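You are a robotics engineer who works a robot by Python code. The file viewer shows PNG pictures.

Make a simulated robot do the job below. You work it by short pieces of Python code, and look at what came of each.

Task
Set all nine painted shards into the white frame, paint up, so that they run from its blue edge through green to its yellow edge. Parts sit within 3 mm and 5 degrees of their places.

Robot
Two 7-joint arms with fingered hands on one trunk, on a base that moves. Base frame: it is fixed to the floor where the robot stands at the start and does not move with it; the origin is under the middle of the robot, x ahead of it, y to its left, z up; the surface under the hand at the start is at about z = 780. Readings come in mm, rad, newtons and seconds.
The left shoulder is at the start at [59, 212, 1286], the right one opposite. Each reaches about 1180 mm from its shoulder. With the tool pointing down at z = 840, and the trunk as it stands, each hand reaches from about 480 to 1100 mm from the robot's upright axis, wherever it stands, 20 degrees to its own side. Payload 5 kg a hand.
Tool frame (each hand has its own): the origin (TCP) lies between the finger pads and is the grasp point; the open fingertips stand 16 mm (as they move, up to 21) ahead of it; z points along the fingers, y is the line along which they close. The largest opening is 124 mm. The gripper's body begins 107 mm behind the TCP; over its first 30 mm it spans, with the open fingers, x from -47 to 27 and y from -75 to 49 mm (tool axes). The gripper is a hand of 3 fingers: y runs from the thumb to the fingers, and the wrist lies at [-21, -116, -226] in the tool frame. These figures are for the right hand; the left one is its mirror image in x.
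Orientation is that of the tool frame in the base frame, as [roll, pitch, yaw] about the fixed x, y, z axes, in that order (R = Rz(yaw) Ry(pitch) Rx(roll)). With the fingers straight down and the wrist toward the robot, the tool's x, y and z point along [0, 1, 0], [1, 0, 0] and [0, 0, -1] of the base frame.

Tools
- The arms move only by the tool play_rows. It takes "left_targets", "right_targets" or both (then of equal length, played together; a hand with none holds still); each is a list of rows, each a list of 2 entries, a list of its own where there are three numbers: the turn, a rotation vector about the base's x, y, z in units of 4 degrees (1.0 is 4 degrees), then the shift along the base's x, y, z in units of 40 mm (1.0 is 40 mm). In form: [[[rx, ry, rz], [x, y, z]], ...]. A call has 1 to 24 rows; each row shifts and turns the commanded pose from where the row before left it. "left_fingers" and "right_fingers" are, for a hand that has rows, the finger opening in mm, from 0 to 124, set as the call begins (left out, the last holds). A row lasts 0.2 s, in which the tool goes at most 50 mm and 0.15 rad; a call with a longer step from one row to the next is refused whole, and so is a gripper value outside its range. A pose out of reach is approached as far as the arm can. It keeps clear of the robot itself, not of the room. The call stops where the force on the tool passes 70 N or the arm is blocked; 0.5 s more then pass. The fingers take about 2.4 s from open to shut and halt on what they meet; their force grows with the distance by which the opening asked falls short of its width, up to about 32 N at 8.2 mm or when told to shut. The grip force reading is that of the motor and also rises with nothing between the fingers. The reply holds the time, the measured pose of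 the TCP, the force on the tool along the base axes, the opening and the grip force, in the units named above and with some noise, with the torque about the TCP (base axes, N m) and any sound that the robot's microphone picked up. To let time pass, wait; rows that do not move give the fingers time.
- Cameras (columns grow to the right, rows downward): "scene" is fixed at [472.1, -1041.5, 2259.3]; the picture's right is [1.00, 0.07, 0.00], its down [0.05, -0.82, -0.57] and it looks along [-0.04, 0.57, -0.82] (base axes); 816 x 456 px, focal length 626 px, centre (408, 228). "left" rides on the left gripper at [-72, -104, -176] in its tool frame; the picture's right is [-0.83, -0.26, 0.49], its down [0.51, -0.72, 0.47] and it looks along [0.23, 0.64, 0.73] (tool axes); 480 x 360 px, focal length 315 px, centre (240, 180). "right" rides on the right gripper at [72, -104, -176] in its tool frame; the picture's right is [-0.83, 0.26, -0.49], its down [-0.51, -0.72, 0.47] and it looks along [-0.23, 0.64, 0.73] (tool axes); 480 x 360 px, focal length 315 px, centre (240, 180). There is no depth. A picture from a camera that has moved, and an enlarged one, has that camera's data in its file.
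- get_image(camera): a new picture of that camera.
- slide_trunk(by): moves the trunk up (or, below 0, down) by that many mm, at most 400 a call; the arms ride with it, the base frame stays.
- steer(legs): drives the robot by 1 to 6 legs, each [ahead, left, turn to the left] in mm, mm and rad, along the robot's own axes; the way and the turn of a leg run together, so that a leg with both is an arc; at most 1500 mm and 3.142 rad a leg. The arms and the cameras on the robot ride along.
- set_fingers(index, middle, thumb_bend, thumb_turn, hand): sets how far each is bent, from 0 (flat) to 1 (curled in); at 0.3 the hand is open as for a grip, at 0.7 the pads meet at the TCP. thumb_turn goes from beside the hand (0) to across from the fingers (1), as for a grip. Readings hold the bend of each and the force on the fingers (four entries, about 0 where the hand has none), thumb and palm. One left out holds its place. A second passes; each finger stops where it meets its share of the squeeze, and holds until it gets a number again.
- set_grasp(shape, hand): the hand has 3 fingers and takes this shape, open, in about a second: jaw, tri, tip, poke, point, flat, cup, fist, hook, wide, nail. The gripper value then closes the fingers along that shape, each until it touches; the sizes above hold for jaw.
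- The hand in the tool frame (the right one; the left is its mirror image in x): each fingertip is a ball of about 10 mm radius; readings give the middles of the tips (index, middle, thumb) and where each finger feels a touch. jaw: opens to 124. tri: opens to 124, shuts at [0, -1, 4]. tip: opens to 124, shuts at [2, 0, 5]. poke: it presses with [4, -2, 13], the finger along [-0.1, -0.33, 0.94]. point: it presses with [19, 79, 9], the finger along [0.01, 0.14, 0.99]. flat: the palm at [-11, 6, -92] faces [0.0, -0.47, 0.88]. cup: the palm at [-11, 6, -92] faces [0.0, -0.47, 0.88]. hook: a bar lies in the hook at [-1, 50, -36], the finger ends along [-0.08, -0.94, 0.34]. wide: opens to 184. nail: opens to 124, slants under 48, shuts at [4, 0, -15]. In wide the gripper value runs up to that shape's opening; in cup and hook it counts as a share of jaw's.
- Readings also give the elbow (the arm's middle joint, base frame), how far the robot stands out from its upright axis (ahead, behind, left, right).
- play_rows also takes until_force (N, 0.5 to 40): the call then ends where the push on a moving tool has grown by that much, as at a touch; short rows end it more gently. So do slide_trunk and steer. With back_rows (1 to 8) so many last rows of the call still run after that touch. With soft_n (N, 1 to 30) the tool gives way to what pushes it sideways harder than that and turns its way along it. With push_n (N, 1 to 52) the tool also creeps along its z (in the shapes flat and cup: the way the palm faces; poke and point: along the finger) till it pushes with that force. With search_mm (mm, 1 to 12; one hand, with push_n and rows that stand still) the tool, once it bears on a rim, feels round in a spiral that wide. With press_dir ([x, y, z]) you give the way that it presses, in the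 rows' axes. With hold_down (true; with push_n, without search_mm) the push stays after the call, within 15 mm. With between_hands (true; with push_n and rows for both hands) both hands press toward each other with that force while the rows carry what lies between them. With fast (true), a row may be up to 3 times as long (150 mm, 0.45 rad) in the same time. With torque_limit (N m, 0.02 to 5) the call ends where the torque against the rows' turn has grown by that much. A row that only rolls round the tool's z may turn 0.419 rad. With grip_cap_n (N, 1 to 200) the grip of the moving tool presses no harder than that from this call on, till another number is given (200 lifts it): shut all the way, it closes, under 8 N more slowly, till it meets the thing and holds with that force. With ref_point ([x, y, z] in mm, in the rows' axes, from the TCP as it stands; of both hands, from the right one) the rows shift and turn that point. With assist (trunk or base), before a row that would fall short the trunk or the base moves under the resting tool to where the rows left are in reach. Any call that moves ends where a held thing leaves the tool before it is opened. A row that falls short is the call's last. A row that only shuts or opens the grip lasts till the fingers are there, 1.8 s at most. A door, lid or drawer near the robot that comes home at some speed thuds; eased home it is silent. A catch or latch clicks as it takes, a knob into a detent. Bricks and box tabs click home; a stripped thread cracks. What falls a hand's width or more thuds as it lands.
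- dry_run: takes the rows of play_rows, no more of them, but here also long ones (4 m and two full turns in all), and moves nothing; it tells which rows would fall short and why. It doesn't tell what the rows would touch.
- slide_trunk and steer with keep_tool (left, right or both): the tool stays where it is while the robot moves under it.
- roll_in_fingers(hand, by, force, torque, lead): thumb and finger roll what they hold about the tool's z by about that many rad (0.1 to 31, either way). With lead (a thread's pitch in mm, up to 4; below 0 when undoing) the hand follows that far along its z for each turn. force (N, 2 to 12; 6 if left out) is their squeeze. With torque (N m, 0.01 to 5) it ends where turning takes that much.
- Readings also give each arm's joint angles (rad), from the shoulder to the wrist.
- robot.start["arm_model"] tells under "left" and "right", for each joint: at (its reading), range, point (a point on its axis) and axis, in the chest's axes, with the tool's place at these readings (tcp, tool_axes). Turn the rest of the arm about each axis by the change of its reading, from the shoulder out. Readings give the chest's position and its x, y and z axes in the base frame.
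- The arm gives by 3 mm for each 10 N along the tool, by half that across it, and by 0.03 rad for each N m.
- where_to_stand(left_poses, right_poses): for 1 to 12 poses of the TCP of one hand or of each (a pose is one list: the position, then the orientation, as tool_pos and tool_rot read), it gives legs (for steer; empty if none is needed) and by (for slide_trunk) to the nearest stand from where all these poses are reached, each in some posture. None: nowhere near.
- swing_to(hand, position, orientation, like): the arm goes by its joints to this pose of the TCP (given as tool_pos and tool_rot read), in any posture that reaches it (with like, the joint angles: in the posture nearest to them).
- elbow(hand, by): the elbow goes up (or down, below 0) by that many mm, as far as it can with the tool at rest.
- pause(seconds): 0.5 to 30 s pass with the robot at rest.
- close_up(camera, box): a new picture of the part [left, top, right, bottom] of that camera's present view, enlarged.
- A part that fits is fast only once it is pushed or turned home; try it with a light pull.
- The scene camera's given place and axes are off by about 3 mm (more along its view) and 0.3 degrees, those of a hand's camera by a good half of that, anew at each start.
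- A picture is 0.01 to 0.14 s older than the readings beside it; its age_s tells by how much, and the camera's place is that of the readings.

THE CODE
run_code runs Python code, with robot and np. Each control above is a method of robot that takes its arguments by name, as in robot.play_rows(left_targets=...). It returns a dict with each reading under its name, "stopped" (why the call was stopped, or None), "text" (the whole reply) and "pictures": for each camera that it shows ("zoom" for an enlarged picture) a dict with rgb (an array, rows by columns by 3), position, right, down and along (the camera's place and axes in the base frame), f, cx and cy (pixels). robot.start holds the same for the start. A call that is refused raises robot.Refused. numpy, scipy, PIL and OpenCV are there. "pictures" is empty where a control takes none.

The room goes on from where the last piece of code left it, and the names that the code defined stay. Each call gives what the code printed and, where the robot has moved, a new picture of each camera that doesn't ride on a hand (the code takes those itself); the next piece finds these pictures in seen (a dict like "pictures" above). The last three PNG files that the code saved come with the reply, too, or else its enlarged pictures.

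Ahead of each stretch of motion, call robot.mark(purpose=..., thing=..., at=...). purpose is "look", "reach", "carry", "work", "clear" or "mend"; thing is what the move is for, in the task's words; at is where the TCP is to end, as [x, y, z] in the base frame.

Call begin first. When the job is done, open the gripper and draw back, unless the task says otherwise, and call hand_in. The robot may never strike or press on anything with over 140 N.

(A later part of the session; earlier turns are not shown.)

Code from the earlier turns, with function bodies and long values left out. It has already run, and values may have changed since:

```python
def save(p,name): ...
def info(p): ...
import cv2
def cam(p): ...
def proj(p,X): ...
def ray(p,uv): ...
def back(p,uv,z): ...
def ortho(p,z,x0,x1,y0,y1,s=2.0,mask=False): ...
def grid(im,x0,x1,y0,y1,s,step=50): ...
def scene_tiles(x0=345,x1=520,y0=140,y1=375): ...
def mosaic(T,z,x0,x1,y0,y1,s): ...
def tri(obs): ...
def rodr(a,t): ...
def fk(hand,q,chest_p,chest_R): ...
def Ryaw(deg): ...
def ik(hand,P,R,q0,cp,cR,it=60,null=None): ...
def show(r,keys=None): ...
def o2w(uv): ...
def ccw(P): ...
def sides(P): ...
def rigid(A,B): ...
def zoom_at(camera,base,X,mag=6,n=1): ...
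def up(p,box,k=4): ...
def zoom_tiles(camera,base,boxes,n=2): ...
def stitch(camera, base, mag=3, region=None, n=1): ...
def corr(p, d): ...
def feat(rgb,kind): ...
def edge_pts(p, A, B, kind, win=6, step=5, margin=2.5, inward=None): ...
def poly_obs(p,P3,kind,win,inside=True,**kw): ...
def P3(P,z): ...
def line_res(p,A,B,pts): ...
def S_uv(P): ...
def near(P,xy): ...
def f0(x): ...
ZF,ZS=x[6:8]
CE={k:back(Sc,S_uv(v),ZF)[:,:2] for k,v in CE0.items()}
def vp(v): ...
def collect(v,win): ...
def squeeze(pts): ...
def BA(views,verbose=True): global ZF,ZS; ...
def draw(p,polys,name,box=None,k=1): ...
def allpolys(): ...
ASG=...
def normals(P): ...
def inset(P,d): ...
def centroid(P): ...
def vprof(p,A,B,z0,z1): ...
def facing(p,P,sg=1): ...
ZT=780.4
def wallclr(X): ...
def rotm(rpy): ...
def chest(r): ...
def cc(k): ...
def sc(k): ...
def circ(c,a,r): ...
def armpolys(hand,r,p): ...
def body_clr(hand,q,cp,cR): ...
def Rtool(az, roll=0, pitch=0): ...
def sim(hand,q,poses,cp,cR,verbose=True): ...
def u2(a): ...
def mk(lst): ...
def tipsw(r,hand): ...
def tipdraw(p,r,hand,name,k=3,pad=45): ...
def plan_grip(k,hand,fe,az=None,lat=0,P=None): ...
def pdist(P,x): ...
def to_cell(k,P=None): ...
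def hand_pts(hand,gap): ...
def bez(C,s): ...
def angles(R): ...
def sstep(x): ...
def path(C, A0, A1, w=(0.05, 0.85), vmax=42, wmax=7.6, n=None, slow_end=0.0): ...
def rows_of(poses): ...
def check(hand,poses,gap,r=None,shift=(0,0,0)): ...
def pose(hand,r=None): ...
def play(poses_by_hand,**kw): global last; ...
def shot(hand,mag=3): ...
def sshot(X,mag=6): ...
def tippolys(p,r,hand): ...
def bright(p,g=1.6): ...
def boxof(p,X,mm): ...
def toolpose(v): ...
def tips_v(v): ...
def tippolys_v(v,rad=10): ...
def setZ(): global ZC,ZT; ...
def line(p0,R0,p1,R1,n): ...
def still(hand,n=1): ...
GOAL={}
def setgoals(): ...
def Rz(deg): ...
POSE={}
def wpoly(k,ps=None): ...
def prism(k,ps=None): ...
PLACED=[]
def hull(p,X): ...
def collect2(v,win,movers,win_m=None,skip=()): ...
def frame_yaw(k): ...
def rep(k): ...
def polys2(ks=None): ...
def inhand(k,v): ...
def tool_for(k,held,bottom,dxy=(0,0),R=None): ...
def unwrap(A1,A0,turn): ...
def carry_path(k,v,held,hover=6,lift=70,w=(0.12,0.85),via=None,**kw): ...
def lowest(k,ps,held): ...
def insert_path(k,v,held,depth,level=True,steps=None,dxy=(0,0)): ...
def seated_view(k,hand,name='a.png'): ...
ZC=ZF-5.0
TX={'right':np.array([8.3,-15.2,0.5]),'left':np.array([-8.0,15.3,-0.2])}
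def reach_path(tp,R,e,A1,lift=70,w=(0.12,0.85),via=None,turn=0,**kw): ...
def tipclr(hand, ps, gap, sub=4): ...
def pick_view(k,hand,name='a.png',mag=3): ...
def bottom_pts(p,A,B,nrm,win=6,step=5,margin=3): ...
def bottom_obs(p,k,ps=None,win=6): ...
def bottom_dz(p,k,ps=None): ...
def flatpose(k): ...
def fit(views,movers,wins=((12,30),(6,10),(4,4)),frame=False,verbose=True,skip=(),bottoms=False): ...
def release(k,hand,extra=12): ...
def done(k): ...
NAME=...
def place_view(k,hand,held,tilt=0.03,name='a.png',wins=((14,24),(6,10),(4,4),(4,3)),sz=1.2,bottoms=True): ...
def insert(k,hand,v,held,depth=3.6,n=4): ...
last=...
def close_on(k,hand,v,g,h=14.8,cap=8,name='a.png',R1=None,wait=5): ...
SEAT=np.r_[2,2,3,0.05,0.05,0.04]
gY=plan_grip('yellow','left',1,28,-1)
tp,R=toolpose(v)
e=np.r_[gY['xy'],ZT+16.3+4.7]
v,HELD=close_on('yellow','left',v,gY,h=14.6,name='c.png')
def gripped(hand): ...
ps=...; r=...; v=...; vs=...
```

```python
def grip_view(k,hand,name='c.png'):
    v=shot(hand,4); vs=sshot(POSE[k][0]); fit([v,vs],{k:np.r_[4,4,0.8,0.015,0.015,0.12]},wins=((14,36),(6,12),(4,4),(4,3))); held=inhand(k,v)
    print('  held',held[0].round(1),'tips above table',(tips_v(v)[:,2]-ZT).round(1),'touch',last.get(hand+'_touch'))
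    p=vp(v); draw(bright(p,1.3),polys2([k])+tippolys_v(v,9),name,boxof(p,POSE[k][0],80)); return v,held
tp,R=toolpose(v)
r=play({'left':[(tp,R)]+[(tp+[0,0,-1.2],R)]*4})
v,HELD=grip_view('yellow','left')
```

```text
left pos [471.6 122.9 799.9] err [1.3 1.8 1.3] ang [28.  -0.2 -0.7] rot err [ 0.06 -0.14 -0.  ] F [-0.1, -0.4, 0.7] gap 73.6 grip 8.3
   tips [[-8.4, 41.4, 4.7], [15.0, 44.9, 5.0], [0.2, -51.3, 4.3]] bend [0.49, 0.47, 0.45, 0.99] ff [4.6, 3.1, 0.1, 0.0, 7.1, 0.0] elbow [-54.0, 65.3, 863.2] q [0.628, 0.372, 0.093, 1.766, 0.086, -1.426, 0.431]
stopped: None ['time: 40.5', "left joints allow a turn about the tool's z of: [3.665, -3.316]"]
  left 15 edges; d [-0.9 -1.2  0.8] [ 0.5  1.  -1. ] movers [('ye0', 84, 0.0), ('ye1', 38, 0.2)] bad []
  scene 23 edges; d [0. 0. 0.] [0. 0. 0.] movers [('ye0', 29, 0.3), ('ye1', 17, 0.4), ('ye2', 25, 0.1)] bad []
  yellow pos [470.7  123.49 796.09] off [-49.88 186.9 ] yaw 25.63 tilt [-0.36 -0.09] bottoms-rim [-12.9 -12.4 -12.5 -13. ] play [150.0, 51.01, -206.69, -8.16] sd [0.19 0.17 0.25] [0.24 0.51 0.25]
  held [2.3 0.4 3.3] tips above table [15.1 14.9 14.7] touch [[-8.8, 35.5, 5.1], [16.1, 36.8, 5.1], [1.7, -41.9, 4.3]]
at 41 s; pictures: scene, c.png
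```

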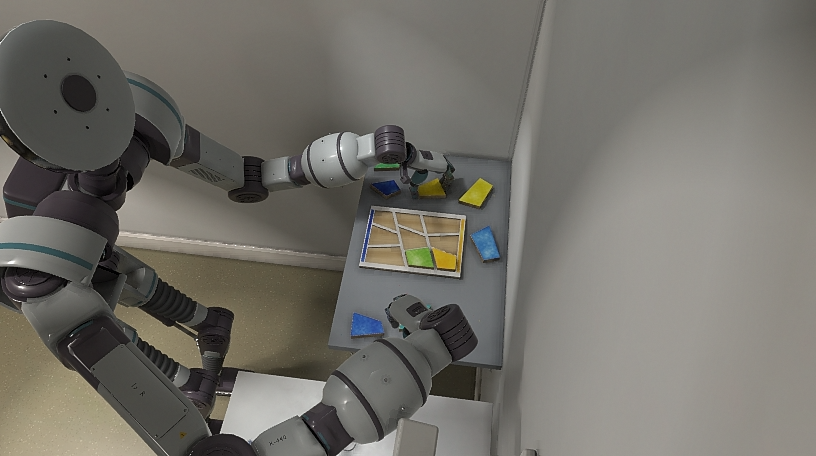

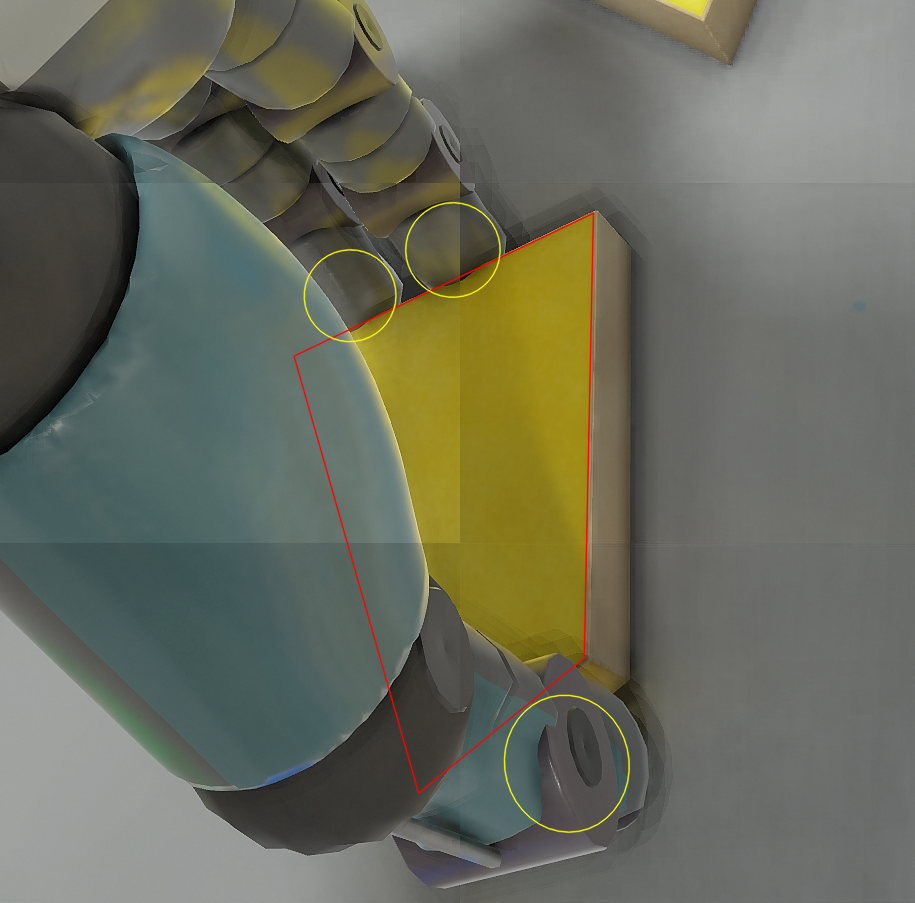

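```python
def carry(k,hand,v,held,hover=5,**kw):
    ps=carry_path(k,v,held,hover=hover,**kw); check(hand,ps,last[hand+'_finger_gap']); print(lowest(k,ps,held))
    d=robot.dry_run(**{hand+'_targets':rows_of(ps)}); print(d['text'].split('\n')[0]); return ps
def go_carry(k,hand,ps,held):
    robot.mark(purpose='carry',thing=NAME[k],at=ps[-1][0].tolist())
    r=play({hand:ps}); print(r.get(hand+'_touch'))
    return place_view(k,hand,held)
ps=carry('yellow','left',v,HELD,lift=70,vmax=34)
v,vs,H2=go_carry('yellow','left',ps,HELD)
```

```text
left rows 12 max step 27.4 4.3 err 0 {'el': 162, 'bul': 128, 'wr': 142, 'cam': 257, 'hand': 88} elbow [  3.  22. 869.] [ 0.76  0.29 -0.15  1.75  0.2  -1.42  0.23]
[(466, 121, 779), (466, 120, 788), (468, 112, 811), (474, 90, 827), (480, 67, 835), (486, 44, 839), (493, 21, 841), (499, -2, 840), (506, -26, 836), (512, -50, 827), (515, -63, 813), (516, -65, 801), (516, -65, 797)]
every row is in reach
left pos [520.3 -66.7 816.6] err [-0.6  1.1 -0.4] ang [ 2.2  0.1 -0.3] rot err [-0.46 -0.12 -0.16] F [0.5, 0.6, -0.3] gap 73.2 grip 8.0
   tips [[-8.4, 41.4, 4.7], [15.0, 44.9, 5.0], [-2.0, -50.4, 4.7]] bend [0.49, 0.47, 0.45, 0.99] ff [4.6, 3.0, 0.1, 0.1, 7.4, 0.0] elbow [1.5, 21.1, 867.4] q [0.752, 0.291, -0.14, 1.747, 0.213, -1.417, 0.222]
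stopped: None ['time: 43.4', "left joints allow a turn about the tool's z of: [3.491, -3.491]"]
[[-8.0, 34.6, 5.4], [15.5, 37.3, 4.7], [2.0, -43.8, 3.7]]
  left 21 edges; d [ 0.2 -0.6  0.9] [-1.4 -1.  -0.8] movers [('ye0', 83, 0.2), ('ye1', 37, 0.1), ('yeB0', 80, 0.1)] bad [('lime', 1, 3.0), ('amber', 0, 3.5), ('c11', 0, 1.2)]
  scene 29 edges; d [0. 0. 0.] [0. 0. 0.] movers [('ye0', 31, 0.4), ('ye1', 17, 0.4), ('ye2', 34, 0.2), ('ye3', 7, 2.9)] bad []
  yellow pos [519.97 -65.19 813.79] off [-1.49  0.27] yaw 0.45 tilt [ 0.72 -0.32] bottoms-rim [5.5 4.4 4.7 5.8] play [0.58, 2.28, 0.28, -0.55] sd [0.11 0.12 0.23] [0.24 0.41 0.21]
  tool [519.9 -67.1 816.5] held shift [-0.4  -0.29 -0.52] [ 0.74  0.62 -0.6 ] tips-rim [19.3 19.1 19. ]
at 43 s; pictures: scene, a.png, b.png
```

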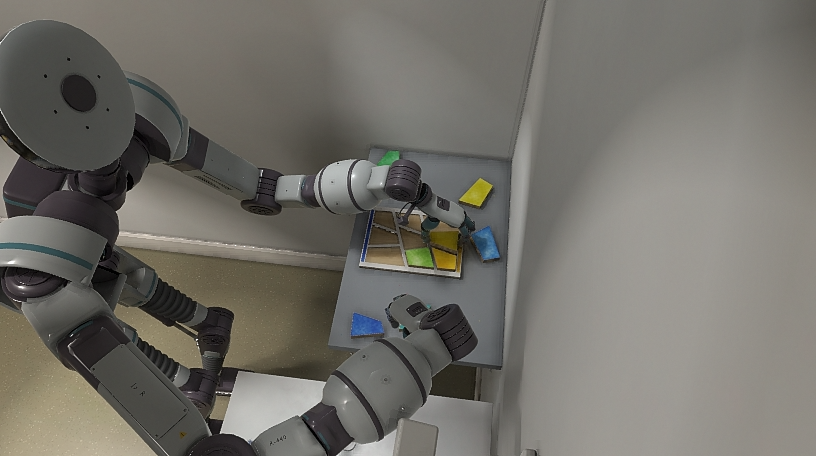

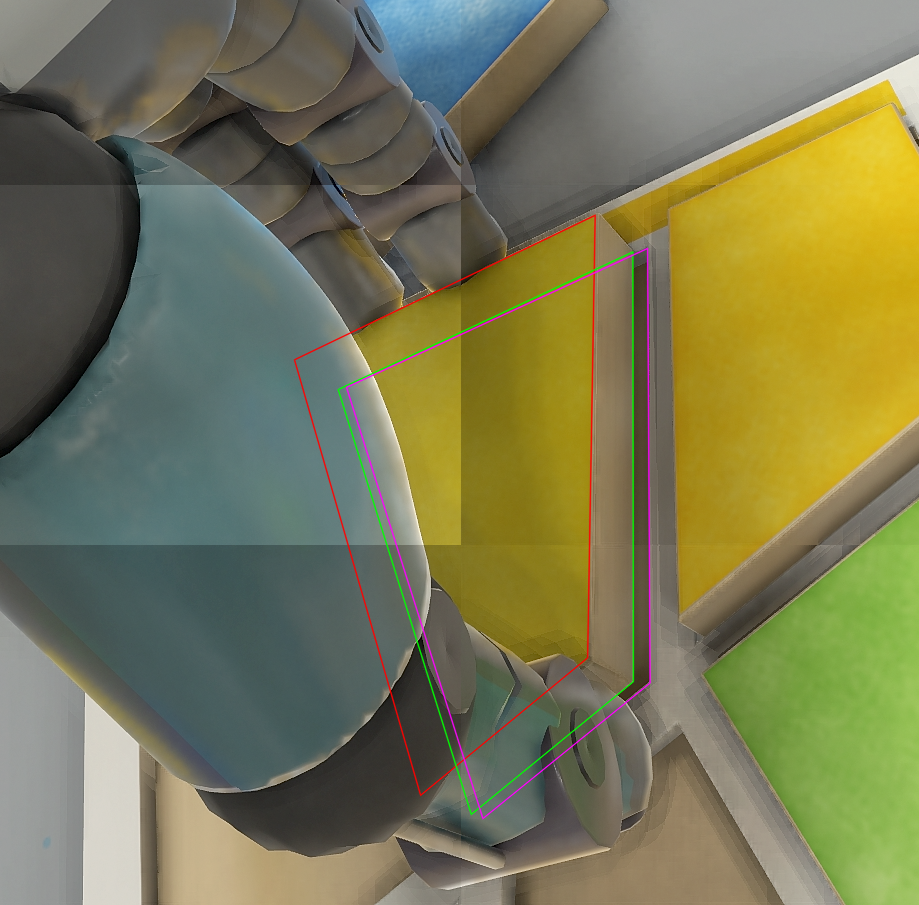

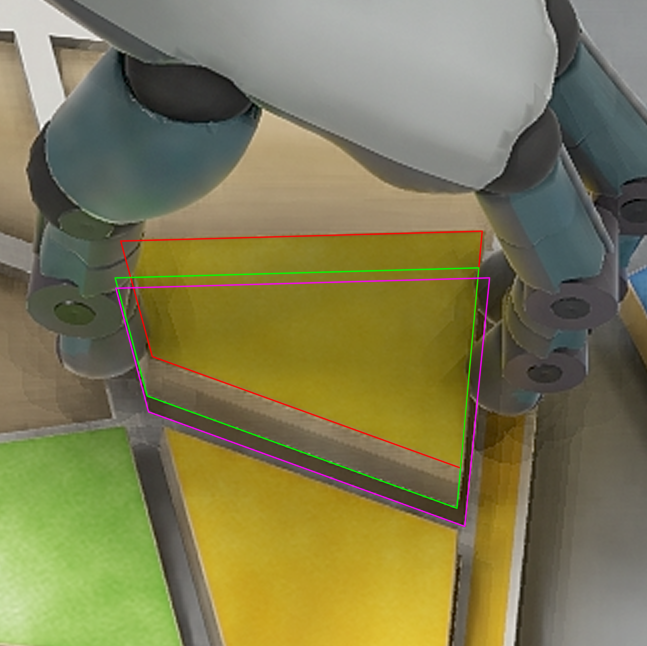

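```python
FLATS=np.r_[1,1,0.05,0.001,0.001,0.02]
fit([v,vs],{'yellow':np.r_[2,2,1.2,0.03,0.03,0.04],'lime':FLATS,'amber':FLATS},wins=((6,6),(4,3)),bottoms=False); H2=inhand('yellow',v)
def insert2(k,hand,v,held,depth=3.0):
    tp,R=toolpose(v); b=POSE[k][0][2]-16.15; z1=min(b-1.0,ZF+2.6)
    ps=[(tp,R)]+[tool_for(k,held,z) for z in [z1]+list(np.linspace(z1,ZF-depth,5)[1:])]
    robot.mark(purpose='carry',thing=NAME[k],at=ps[-1][0].tolist())
    r=play({hand:ps},until_force=3)
    v,vs,h=place_view(k,hand,held,wins=((14,14),(4,4),(4,3)),sz=0.5,tilt=0.01,bottoms=False)
    return v,h,(prism(k)[4:,2]-ZF).max()
def seated_view(k,hand,name='a.png'):
    v=shot(hand,4); t,R=POSE[k]; POSE[k]=(np.r_[GOAL[k],ZC+16.15],Rz(frame_yaw(k))); vs=sshot([430,-65,795])
    fit([v,vs],{k:np.r_[2,2,4,0.06,0.06,0.04]},wins=((14,24),(6,10),(4,4)),frame=True)
    pol=polys2([k])+[(P3(CE[ASG[k]],ZF),(255,0,255))]
    p=vp(v); draw(bright(p,1.3),pol,name,boxof(p,POSE[k][0],80)); p=vp(vs); draw(bright(p,1.3),pol,'b.png',boxof(p,POSE[k][0],75),2)
    v['vs']=vs; return v,vs
def done(k,v):
    if k not in PLACED: PLACED.append(k)
    t,R=POSE[k]; POSE[k]=(np.r_[t[:2],ZC+16.15],Rz(np.degrees(np.arctan2(R[1,0],R[0,0])))); fit([v,v['vs']],{k:FLATS},wins=((6,8),(4,3)))
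v,H4,dz=insert2('yellow','left',v,H2)
if dz<-0.5: v=release('yellow','left')
```

```text
left 21 edges; d [0.3 0.  1. ] [ 0.5 -1.5 -0.6] movers [('ye0', 83, 0.2), ('ye1', 38, 0.1), ('li0', 110, 0.3), ('li1', 83, 0.7), ('li2', 49, 0.3), ('am0', 47, 0.4), ('am1', 44, 0.2), ('am2', 75, 0.7), ('am3', 81, 0.4)] bad [('c12', 0, 4.3), ('frame', 0, 2.7)]
  scene 28 edges; d [0. 0. 0.] [0. 0. 0.] movers [('ye0', 31, 0.4), ('ye1', 18, 0.5), ('ye2', 34, 0.1), ('ye3', 7, 2.9), ('li0', 25, 0.3), ('li1', 23, 0.4), ('li2', 26, 0.3), ('li3', 16, 0.5), ('am0', 19, 0.1), ('am1', 14, 0.0), ('am2', 25, 0.2), ('am3', 23, 0.2)] bad []
  yellow pos [520.   -65.03 813.59] off [-1.46  0.46] yaw 0.47 tilt [ 0.75 -0.4 ] bottoms-rim [5.3 4.2 4.6 5.6] play [0.75, 2.25, 0.08, -0.49] sd [0.12 0.14 0.24] [0.28 0.43 0.22]
  lime pos [ 452.73 -124.09  803.78] off [ 0.99 -0.2 ] yaw -0.08 tilt [-0.02 -0.02] bottoms-rim [-5.  -5.  -4.9 -5. ] play [0.85, 0.11, 1.43, 1.93] sd [0.06 0.04 0.05] [0.06 0.06 0.08]
  amber pos [ 520.57 -126.4   803.78] off [-0.4  0.5] yaw 0.41 tilt [-0.02 -0.01] bottoms-rim [-5. -5. -5. -5.] play [1.39, 1.29, 0.54, 0.45] sd [0.06 0.04 0.05] [0.06 0.05 0.08]
left pos [521.8 -66.5 808.6] err [0.7 0.8 0.1] ang [ 1.7  0.6 -0.8] rot err [-0.29  0.19 -0.06] F [0.1, 0.0, 1.6] gap 73.1 grip 7.9
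   tips [[-8.4, 41.4, 4.7], [15.0, 44.9, 5.0], [-2.0, -50.4, 4.7]] bend [0.49, 0.47, 0.45, 0.99] ff [4.5, 4.4, 0.0, 0.1, 7.6, 0.1] elbow [-1.1, 21.0, 865.5] q [0.74, 0.291, -0.134, 1.738, 0.222, -1.382, 0.213]
stopped: None ['time: 44.7', "left joints allow a turn about the tool's z of: [3.491, -3.491]"]
  left 21 edges; d [1.  0.1 0.9] [ 2.  -2.   0.3] movers [('ye0', 83, 0.1), ('ye1', 37, 0.1)] bad [('c12', 0, 3.9), ('frame', 0, 2.8)]
  scene 29 edges; d [0. 0. 0.] [0. 0. 0.] movers [('ye0', 31, 0.3), ('ye1', 18, 0.3), ('ye2', 34, 0.3), ('ye3', 6, 2.4)] bad []
  yellow pos [522.04 -64.7  805.41] off [0.88 0.69] yaw -0.09 tilt [-0.3   0.12] bottoms-rim [-3.5 -3.1 -3.2 -3.6] play [1.91, 0.18, 0.39, 2.08] sd [0.11 0.12 0.2 ] [0.24 0.33 0.17]
  tool [521.9 -66.7 808.4] held shift [ 0.07 -0.    0.23] [-0.29 -0.08  0.05] tips-rim [11.9 11.5 10.2]
left pos [521.7 -66.6 808.3] err [ 0.6  0.7 -0.2] ang [ 1.7  0.6 -0.8] rot err [-0.29  0.19 -0.06] F [0.8, -1.0, -0.6] gap 86.6 grip 0.1
   tips [[-8.4, 51.9, 4.8], [14.3, 53.2, 5.6], [0.5, -54.0, 4.3]] bend [0.43, 0.42, 0.42, 0.99] ff [0.0, 0.0, 0.0, 0.1, 0.1, 0.0] elbow [-1.1, 21.0, 865.5] q [0.74, 0.291, -0.134, 1.738, 0.222, -1.382, 0.213]
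stopped: None ['time: 46.2', "left joints allow a turn about the tool's z of: [3.491, -3.491]"]
  left 20 edges; d [1.1 0.2 0.9] [ 2.3 -2.2  0.2] movers [('ye0', 83, 0.2), ('ye1', 52, 0.0)] bad [('c12', 0, 4.3), ('frame', 0, 2.9)]
  scene 28 edges; d [0. 0. 0.] [0. 0. 0.] movers [('ye0', 31, 0.3), ('ye1', 22, 0.3), ('ye2', 34, 0.1), ('ye3', 6, 0.6)] bad []
  yellow pos [521.53 -64.8  803.86] off [0.35 0.66] yaw -0.02 tilt [-0.03 -0.15] bottoms-rim [-4.9 -5.  -4.8 -4.9] play [1.77, 0.73, 0.42, 1.56] sd [0.1  0.14 0.25] [0.27 0.42 0.2 ]
  frame moved [-0.06 -0.  ] -0.0
at 46 s; pictures: scene, a.png, b.png
```

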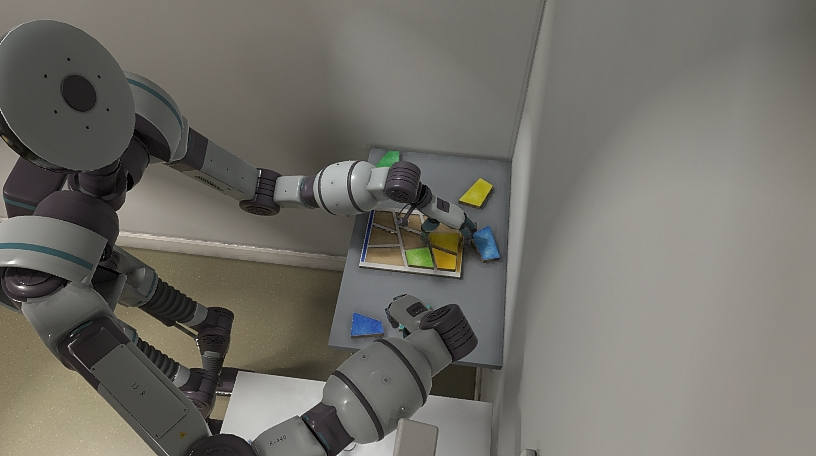

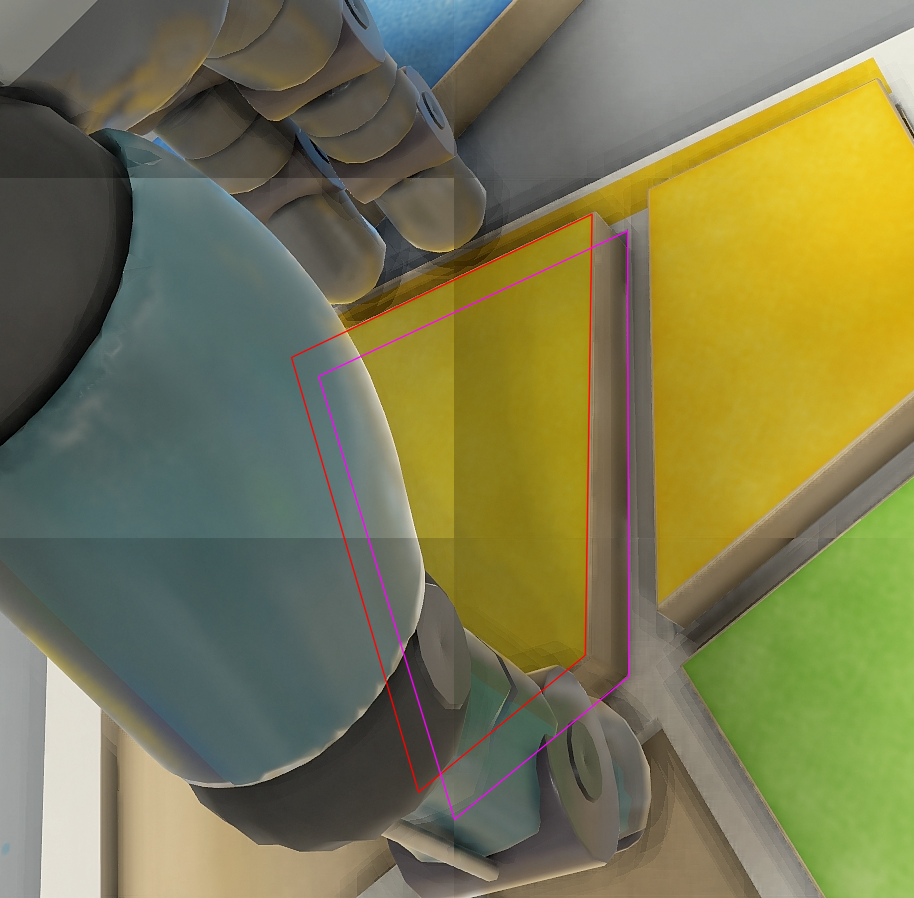

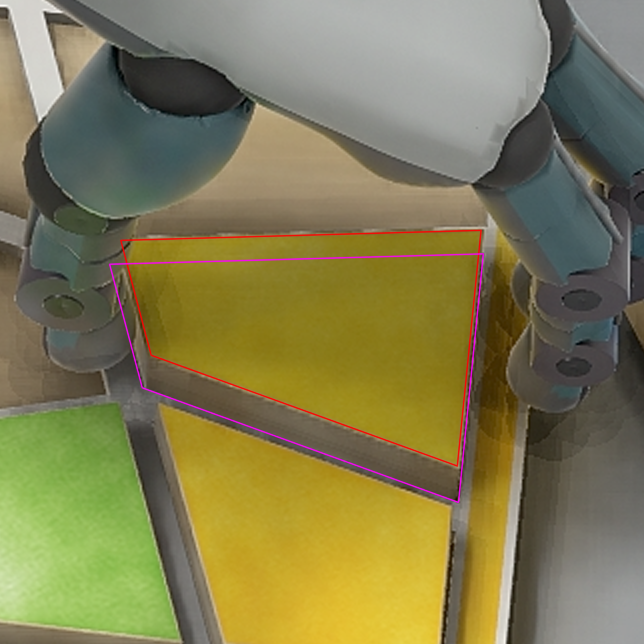

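```python
done('yellow',v)
p=vp(v); im=np.asarray(bright(p,1.2)['rgb']).copy()
for k,i,pts in v['obs']:
    for a,b in pts[::2]: cv2.circle(im,(int(a),int(b)),1,(0,0,255),-1)
q=dict(p); q['rgb']=im; draw(q,polys2(PLACED)+[(P3(P,ZF),(255,0,255)) for P in CE.values()],'a.png',[950,450,1920,1440])
gM=plan_grip('lemon','left',1,59,-2); print(gM)
tp,R=toolpose(v); ps=reach_path(tp,R,np.r_[gM['xy'],ZT+15.5+4.5],(59,0,-0.8),lift=65); check('left',ps,117); print(tipclr('left',ps,117))
```

```text
left 20 edges; d [1.  0.2 0.9] [ 2.3 -2.2  0.2] movers [('ye0', 83, 0.2), ('ye1', 52, 0.2)] bad [('c12', 0, 4.1), ('frame', 0, 2.9)]
  scene 28 edges; d [0. 0. 0.] [0. 0. 0.] movers [('ye0', 31, 0.3), ('ye1', 22, 0.3), ('ye2', 34, 0.3), ('ye3', 6, 0.5)] bad []
  yellow pos [521.57 -64.79 803.76] off [0.38 0.63] yaw -0.04 tilt [-0.01 -0.01] bottoms-rim [-5. -5. -5. -5.] play [1.74, 0.68, 0.43, 1.59] sd [0.06 0.05 0.05] [0.06 0.06 0.1 ]
{'k': 'lemon', 'hand': 'left', 'az': 59, 'xy': array([613.12775929, 119.57998838]), 'gap': np.float64(100.03618853001493), 'ys': array([ 58.21005103,  60.01809427, -60.01809427]), 'margins': [(15, 32), (38, 8), (31, 34)]}
left rows 14 max step 29.3 6.5 err 0 {'el': 199, 'bul': 182, 'wr': 117, 'cam': 60, 'hand': 39} elbow [103.  -5. 924.] [ 1.    0.22 -0.    1.27 -0.34 -1.48  0.91]
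{'lemon': 8.3, 'sky': 2.5, 'frame': 2.5}
at 46 s; pictures: a.png
```

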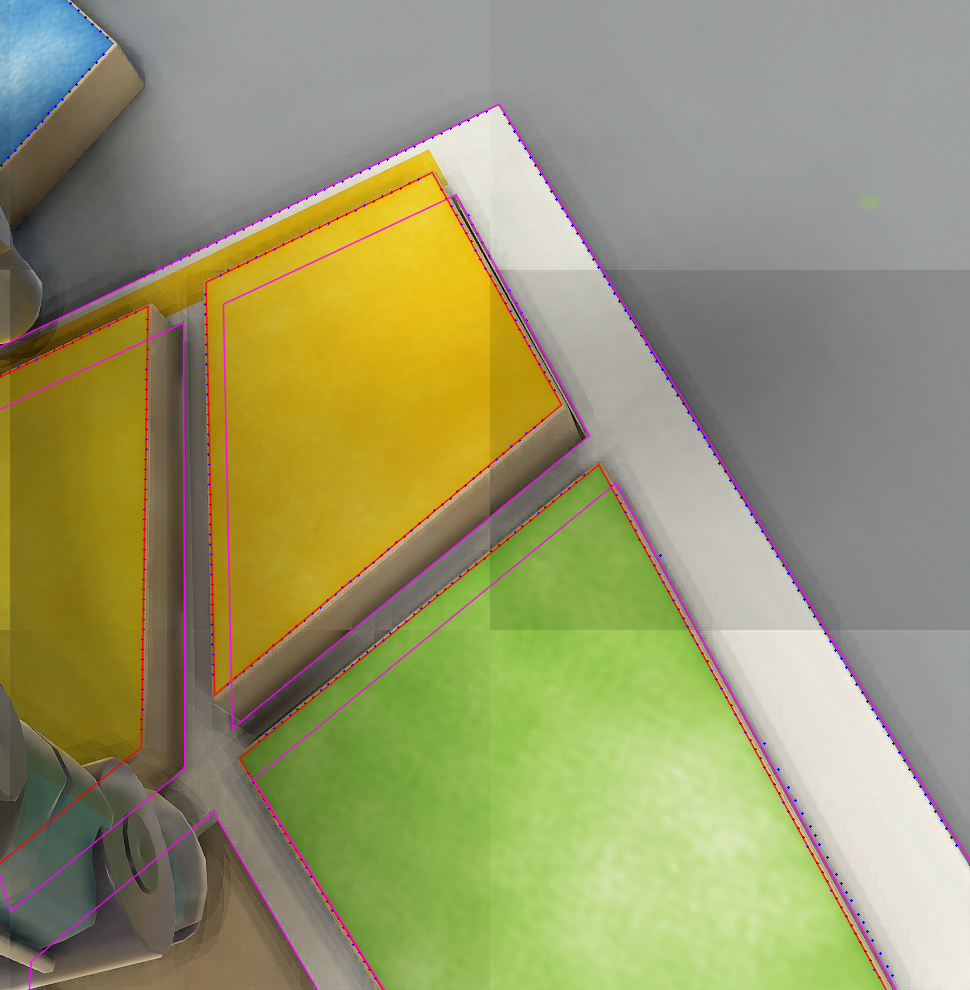

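```python
gM=plan_grip('lemon','left',1,60,-3); print(gM)
tp,R=toolpose(v); ps=reach_path(tp,R,np.r_[gM['xy'],ZT+15.3+4.5],(60,0,-0.8),lift=68)
robot.mark(purpose='reach',thing=NAME['lemon'],at=ps[-1][0].tolist())
r=play({'left':ps},left_fingers=114)
v=pick_view('lemon','left')
```

```text
{'k': 'lemon', 'hand': 'left', 'az': 60, 'xy': array([614.13651933, 119.43494091]), 'gap': np.float64(99.81415185798815), 'ys': array([ 57.68932578,  59.90707593, -59.90707593]), 'margins': [(15, 32), (39, 8), (33, 32)]}
left pos [614.4 119.9 799.6] err [ 0.3  0.5 -0.1] ang [60.3 -0.1 -0.8] rot err [0.09 0.08 0.29] F [-0.3, 0.3, 0.3] gap 114.8 grip 0.2
   tips [[-8.7, 66.6, 5.3], [14.5, 65.7, 5.0], [0.0, -68.1, 5.2]] bend [0.33, 0.33, 0.32, 0.98] ff [0.1, 0.0, 0.0, 0.1, 0.0, 0.0] elbow [104.9, -4.9, 925.6] q [1.011, 0.22, -0.01, 1.258, -0.347, -1.491, 0.93]
stopped: None ['time: 49.4', "left joints allow a turn about the tool's z of: [2.443, -1.222]"]
  left 6 edges; d [-0.7  0.2 -0.2] [0.7 0.2 0.8] movers [('le0', 66, 1.1), ('le1', 17, 0.6), ('le2', 9, 0.3), ('le3', 22, 0.8)] bad []
  scene 4 edges; d [0. 0. 0.] [0. 0. 0.] movers [('le0', 18, 0.3), ('le1', 7, 1.2), ('le2', 14, 0.4), ('le3', 12, 0.3)] bad []
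  lemon pos [609.81 117.71 796.08] off [100.95 123.08] yaw 58.17 tilt [ 0.01 -0.01] bottoms-rim [-12.7 -12.7 -12.7 -12.7] play [88.91, -85.5, -157.13, 115.25] sd [0.1  0.09 0.05] [0.05 0.06 0.09]
  tool [613.7 117.2 800.7] [60.3 -0.2 -0.8] tips above table [16.4 16.7 14.7]
at 49 s; pictures: scene, a.png
```

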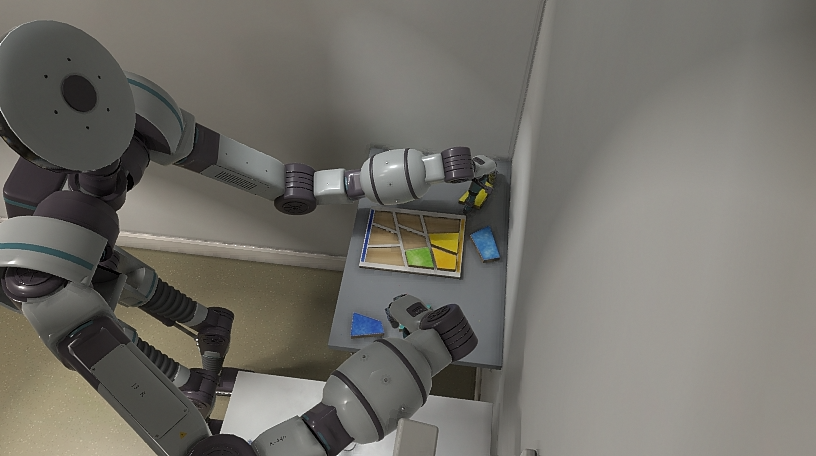

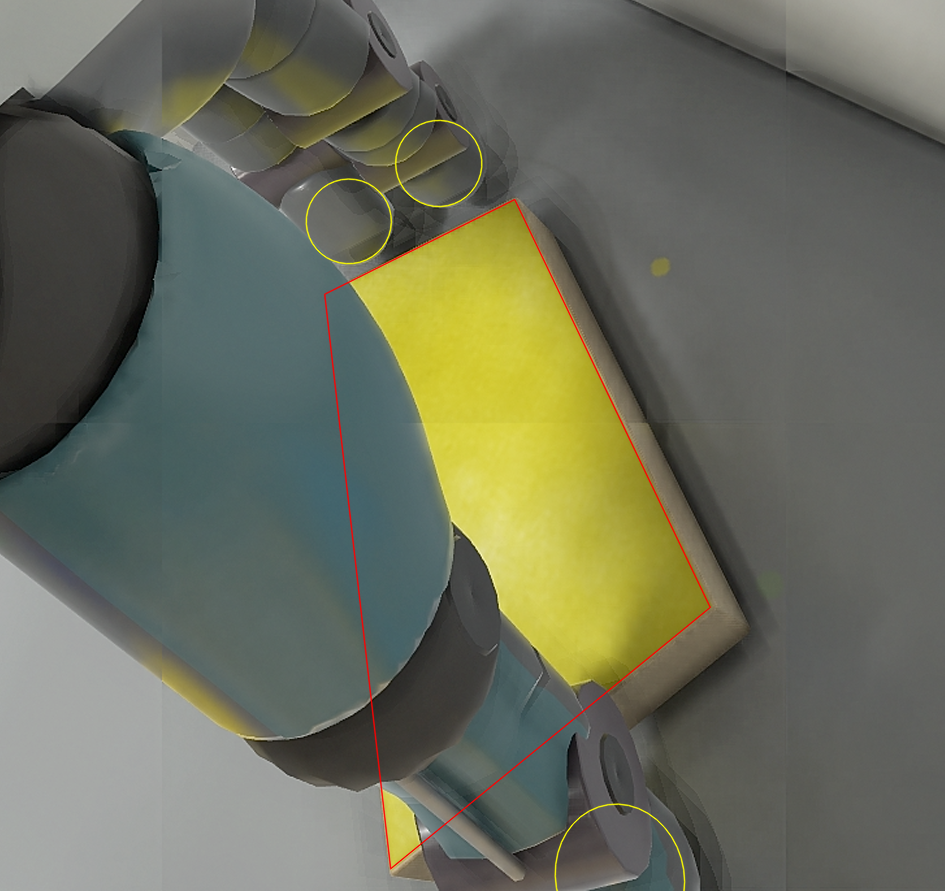

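```python
def close_on(k,hand,v,g,h=14.2,cap=8,R1=None,wait=8):
    tp,R=toolpose(v); R1=R if R1 is None else R1; y=g['gap']/2+10; zt=(np.array([[TX[hand][0],y,4.8],[TX[hand][1],y,4.8],[0,-y,4.3]])@R1.T)[:,2].mean()
    e=np.r_[g['xy'],ZT+h-zt]; print('  correction',(e-tp).round(1))
    robot.mark(purpose='reach',thing=NAME[k],at=e.tolist())
    r=play({hand:[(tp,R)]+[(e,R1)]*(1+wait)},**{hand+'_fingers':0},grip_cap_n=cap)
    return grip_view(k,hand)
v,HELD=close_on('lemon','left',v,gM,h=14.0,R1=Rtool(60,0,-0.4))
if gripped('left'):
    ps=carry('lemon','left',v,HELD,lift=68,vmax=34)
    v,vs,H2=go_carry('lemon','left',ps,HELD)
```

```text
correction [ 0.5  2.3 -2.3]
left pos [613.8 120.8 797.2] err [-0.3  1.4 -1.2] ang [59.8  0.2 -0.4] rot err [-0.13 -0.19 -0.23] F [0.6, 0.4, -0.2] gap 98.1 grip 8.0
   tips [[-8.4, 53.8, 5.8], [14.8, 57.7, 4.9], [0.4, -58.7, 3.8]] bend [0.41, 0.4, 0.37, 0.98] ff [4.0, 2.4, 0.1, 0.0, 6.2, 0.1] elbow [105.4, -3.2, 925.3] q [1.011, 0.223, -0.005, 1.255, -0.335, -1.482, 0.922]
stopped: None ['time: 51.5', "left joints allow a turn about the tool's z of: [2.443, -1.222]"]
  left 6 edges; d [ 1.1 -0.6 -0.3] [ 0.2  0.5 -0.2] movers [('le0', 90, 0.0), ('le1', 26, 0.1), ('le2', 9, 0.1), ('le3', 30, 0.1)] bad []
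  scene 4 edges; d [0. 0. 0.] [0. 0. 0.] movers [('le0', 18, 0.2), ('le1', 5, 0.3), ('le2', 13, 0.6), ('le3', 13, 0.0)] bad []
  lemon pos [609.   116.2  797.04] off [100.   121.46] yaw 58.46 tilt [0.47 0.41] bottoms-rim [-11.4 -12.3 -12.2 -11. ] play [87.4, -84.49, -155.47, 114.01] sd [0.1  0.14 0.21] [0.18 0.19 0.1 ]
  held [ 3.  -4.8  1.4] tips above table [13.  13.9 14.4] touch [[-8.3, 46.9, 5.4], [16.1, 48.6, 5.5], [2.1, -50.9, 3.3]]
left rows 14 max step 23.8 6.6 err 0 {'el': 169, 'bul': 164, 'wr': 114, 'cam': 57, 'hand': 41} elbow [-15.  53. 871.] [ 0.72  0.35 -0.06  1.74  0.3  -1.38  0.14]
[(610, 117, 780), (610, 117, 789), (605, 111, 811), (596, 100, 824), (586, 89, 831), (577, 78, 836), (568, 67, 838), (560, 57, 839), (551, 46, 840), (541, 34, 838), (531, 21, 835), (520, 8, 828), (512, -1, 814), (510, -3, 801), (510, -3, 797)]
every row is in reach
left pos [514.1  -3.  814.5] err [ 0.9  2.8 -0.7] ang [ 1.6  0.6 -1. ] rot err [-0.24 -0.14  0.2 ] F [0.2, -0.1, -1.4] gap 97.9 grip 7.6
   tips [[-8.4, 53.8, 5.8], [14.8, 57.7, 4.9], [0.3, -60.2, 4.2]] bend [0.41, 0.4, 0.37, 0.98] ff [3.9, 2.3, 0.1, 0.1, 6.0, 0.0] elbow [-13.4, 52.0, 871.8] q [0.721, 0.358, -0.056, 1.74, 0.311, -1.374, 0.147]
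stopped: None ['time: 54.8', "left joints allow a turn about the tool's z of: [3.491, -3.491]"]
[[-8.2, 46.8, 6.0], [16.0, 49.8, 4.4], [1.9, -51.0, 2.7]]
  left 29 edges; d [-0.8  0.2  0.3] [ 0.6 -0.3 -0.1] movers [('le0', 90, 0.2), ('le1', 26, 0.4), ('le2', 9, 0.3), ('le3', 30, 0.7), ('leB3', 28, 0.1)] bad [('yellow', 3, 1.2), ('amber', 0, 2.6)]
  scene 35 edges; d [0. 0. 0.] [0. 0. 0.] movers [('le0', 36, 0.1), ('le1', 12, 0.8), ('le2', 36, 0.2), ('le3', 7, 0.6)] bad []
  lemon pos [509.16  -0.82 812.79] off [0.9  2.19] yaw -0.01 tilt [-0.22 -0.54] bottoms-rim [3.6 4.  4.5 4.1] play [3.13, 0.28, -1.2, 2.49] sd [0.07 0.07 0.15] [0.18 0.09 0.08]
  tool [513.9  -4.  814.8] held shift [0.26 0.1  0.5 ] [-0.17  0.78  0.22] tips-rim [17.3 18.1 17. ]
at 55 s; pictures: scene, c.png, a.png, b.png
```

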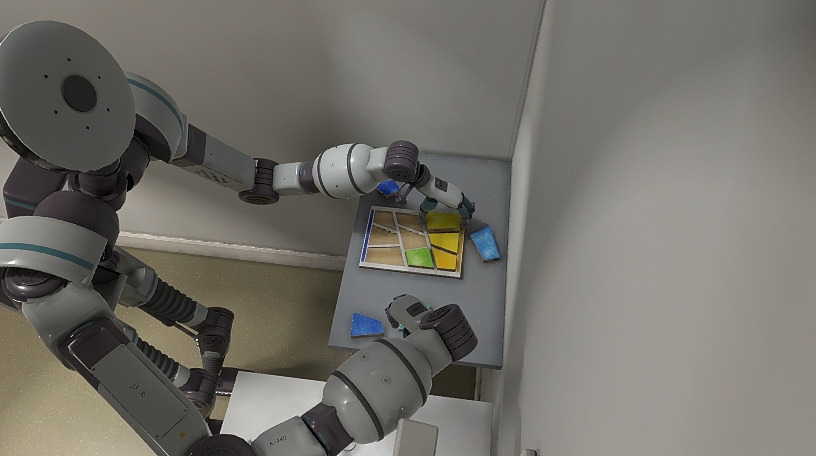

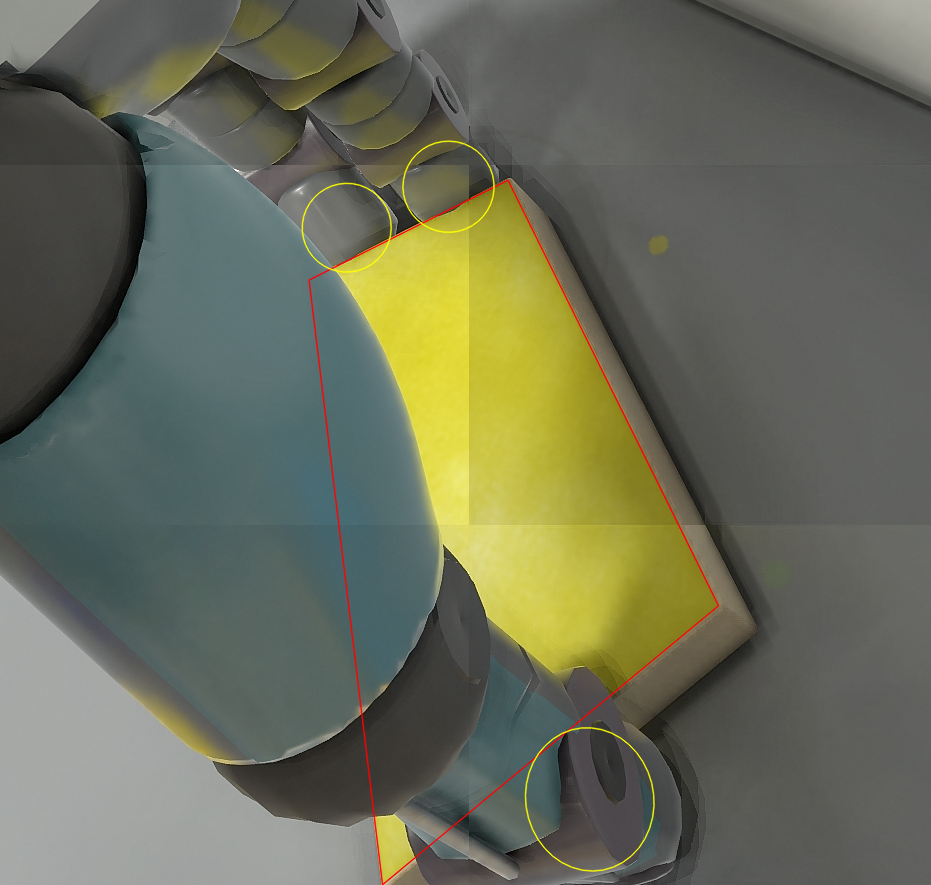

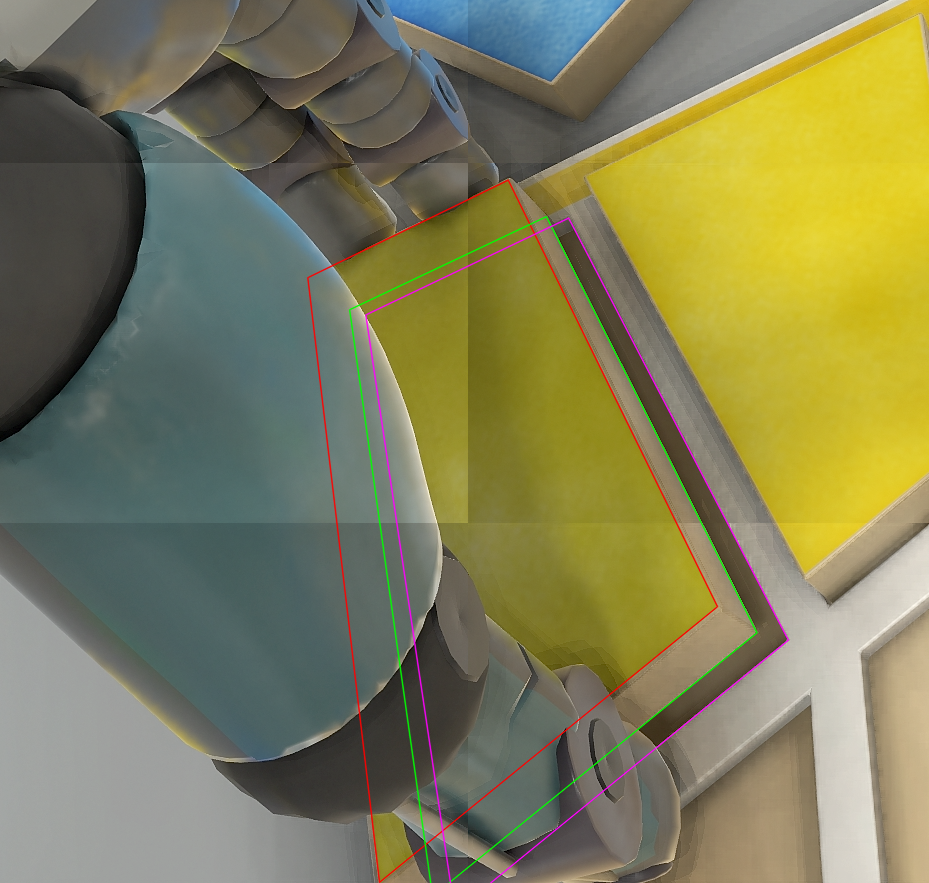

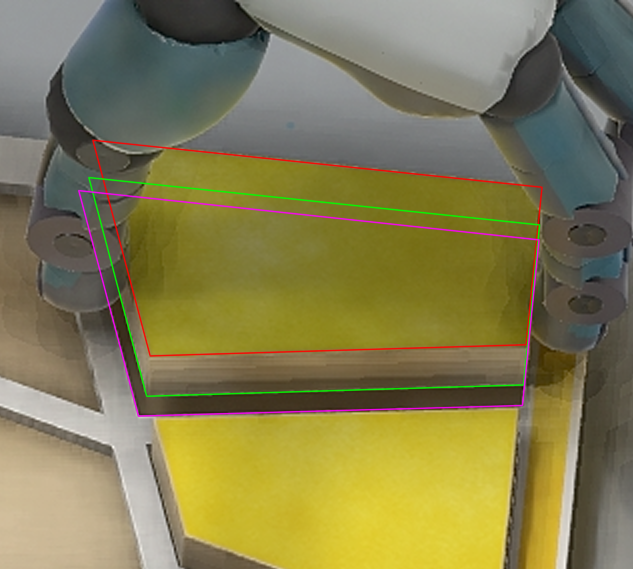

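```python
def align(k,hand,v,held,z=1.8,n=2):
    tp,R=toolpose(v); e,Re=tool_for(k,held,ZF+z)
    robot.mark(purpose='carry',thing=NAME[k],at=e.tolist())
    r=play({hand:line(tp,R,e,Re,n)})
    v,vs,h=place_view(k,hand,held,wins=((14,14),(4,4),(4,3)),sz=0.5,tilt=0.01,bottoms=False); return v,h
def minplay(k):
    B=prism(k)[4:]; C=CE[ASG[k]]; n=normals(C); return min(((C[i]-B[:,:2])@n[i]).min() for i in range(4))
def set_in(k,hand,v,held,depth=2.6,extra=12):
    v,h=align(k,hand,v,held)
    if minplay(k)<-0.1: print('not aligned yet'); return v,h,False
    v,h,dz=insert(k,hand,v,h,depth=depth,n=3)
    if dz>-0.5: print('not entered'); return v,h,False
    v=release(k,hand,extra); ok=(prism(k)[4:,2]-ZF).max()<-3.5
    if ok: done(k,v)
    return v,h,ok
v,H,ok=set_in('lemon','left',v,H2); print(ok)
```

```text
left pos [513.   -6.  812.4] err [-0.1 -0.  -0.1] ang [ 1.6  0.6 -1. ] rot err [ 0.54 -0.29 -0.01] F [1.0, 0.1, -0.9] gap 97.9 grip 7.5
   tips [[-8.4, 53.8, 5.8], [14.8, 57.7, 4.9], [0.3, -60.2, 4.2]] bend [0.41, 0.4, 0.37, 0.98] ff [3.9, 2.3, 0.0, 0.0, 6.0, 0.0] elbow [-18.5, 51.8, 872.7] q [0.717, 0.354, -0.058, 1.742, 0.307, -1.372, 0.148]
stopped: None ['time: 55.6', "left joints allow a turn about the tool's z of: [3.491, -3.491]"]
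  left 27 edges; d [-0.6 -0.4 -0.1] [-0.6  0.9 -2. ] movers [('le0', 90, 0.2), ('le1', 26, 0.3), ('le2', 9, 0.2), ('le3', 30, 0.4)] bad [('amber', 0, 1.9), ('c11', 1, 1.2)]
  scene 35 edges; d [0. 0. 0.] [0. 0. 0.] movers [('le0', 36, 0.2), ('le1', 11, 0.8), ('le2', 36, 0.0), ('le3', 9, 1.0)] bad []
  lemon pos [508.01  -2.64 810.46] off [-0.24  0.36] yaw 0.02 tilt [-0.24 -0.49] bottoms-rim [1.3 1.7 2.1 1.7] play [1.42, 1.31, 0.7, 0.89] sd [0.08 0.08 0.15] [0.19 0.09 0.08]
  tool [512.9  -5.8 812.3] held shift [-0.02 -0.12 -0.16] [ 0.04 -0.09 -0.03] tips-rim [14.9 15.6 14.4]
left pos [512.9  -4.7 808.2] err [-0.3  1.3  0.2] ang [ 1.4  1.2 -0.5] rot err [-0.2   0.24 -0.16] F [0.0, 0.5, 1.2] gap 98.0 grip 8.4
   tips [[-8.4, 53.8, 5.8], [14.8, 57.7, 4.9], [0.3, -60.2, 4.2]] bend [0.41, 0.4, 0.37, 0.98] ff [3.7, 4.1, 0.0, 0.0, 6.0, 0.1] elbow [-16.5, 52.0, 871.9] q [0.717, 0.354, -0.056, 1.731, 0.316, -1.37, 0.147]
stopped: None ['time: 56.5', "left joints allow a turn about the tool's z of: [3.491, -3.491]"]
  left 27 edges; d [-0.6 -0.3  1. ] [-0.9  0.9 -1.2] movers [('le0', 90, 0.1), ('le1', 27, 0.2), ('le2', 9, 0.2), ('le3', 30, 0.2)] bad [('amber', 0, 1.6), ('c10', 1, 1.5), ('c11', 1, 1.5), ('frame', 0, 1.5)]
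  scene 34 edges; d [0. 0. 0.] [0. 0. 0.] movers [('le0', 36, 0.1), ('le1', 11, 1.1), ('le2', 36, 0.1), ('le3', 8, 0.7)] bad []
  lemon pos [508.2   -2.64 807.27] off [-0.18  0.25] yaw 0.03 tilt [ 0.21 -0.09] bottoms-rim [-1.4 -1.7 -1.7 -1.2] play [1.3, 1.23, 0.79, 0.92] sd [0.08 0.07 0.15] [0.18 0.09 0.08]
  tool [513.2  -5.7 809. ] held shift [-0.06 -0.06 -0.09] [ 0.04  0.09 -0.01] tips-rim [11.3 11.8 11.6]
left pos [512.7  -4.8 807.7] err [-0.5  1.2 -0.3] ang [ 1.4  1.2 -0.5] rot err [-0.2   0.24 -0.16] F [0.6, 0.0, 0.2] gap 110.3 grip 0.1
   tips [[-9.0, 62.9, 4.8], [16.4, 64.8, 5.9], [0.2, -64.9, 3.8]] bend [0.35, 0.34, 0.35, 0.98] ff [0.1, 0.1, 0.0, 0.0, 0.0, 0.0] elbow [-16.5, 52.0, 871.9] q [0.717, 0.354, -0.056, 1.731, 0.316, -1.37, 0.147]
stopped: None ['time: 58.0', "left joints allow a turn about the tool's z of: [3.491, -3.491]"]
  left 27 edges; d [-0.9 -0.4  0.8] [-1.2  1.3 -1.2] movers [('le0', 90, 0.2), ('le1', 36, 0.2), ('le2', 14, 0.2), ('le3', 25, 0.4)] bad [('amber', 0, 2.2)]
  scene 34 edges; d [0. 0. 0.] [0. 0. 0.] movers [('le0', 36, 0.2), ('le1', 14, 0.6), ('le2', 37, 0.2), ('le3', 9, 0.6)] bad []
  lemon pos [507.36  -2.32 804.34] off [-1.11  0.6 ] yaw 0.02 tilt [ 0.16 -0.33] bottoms-rim [-4.5 -4.7 -4.4 -4.1] play [1.75, 2.19, 0.5, 0.12] sd [0.08 0.08 0.16] [0.2  0.1  0.08]
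  frame moved [0.1  0.04] -0.0
  left 27 edges; d [-0.9 -0.4  0.8] [-1.2  1.5 -1.5] movers [('le0', 90, 1.8), ('le1', 36, 0.5), ('le2', 14, 0.3), ('le3', 26, 1.0)] bad [('amber', 0, 2.3)]
  scene 34 edges; d [0. 0. 0.] [0. 0. 0.] movers [('le0', 36, 0.4), ('le1', 14, 0.2), ('le2', 37, 0.4), ('le3', 10, 0.3)] bad []
  lemon pos [507.58  -2.07 803.79] off [-0.84  0.75] yaw -0.25 tilt [-0.03 -0.01] bottoms-rim [-5.  -4.9 -4.9 -5. ] play [1.69, 1.82, 0.09, 0.34] sd [0.05 0.05 0.05] [0.06 0.05 0.07]
True
at 58 s; pictures: scene, a.png, b.png
```

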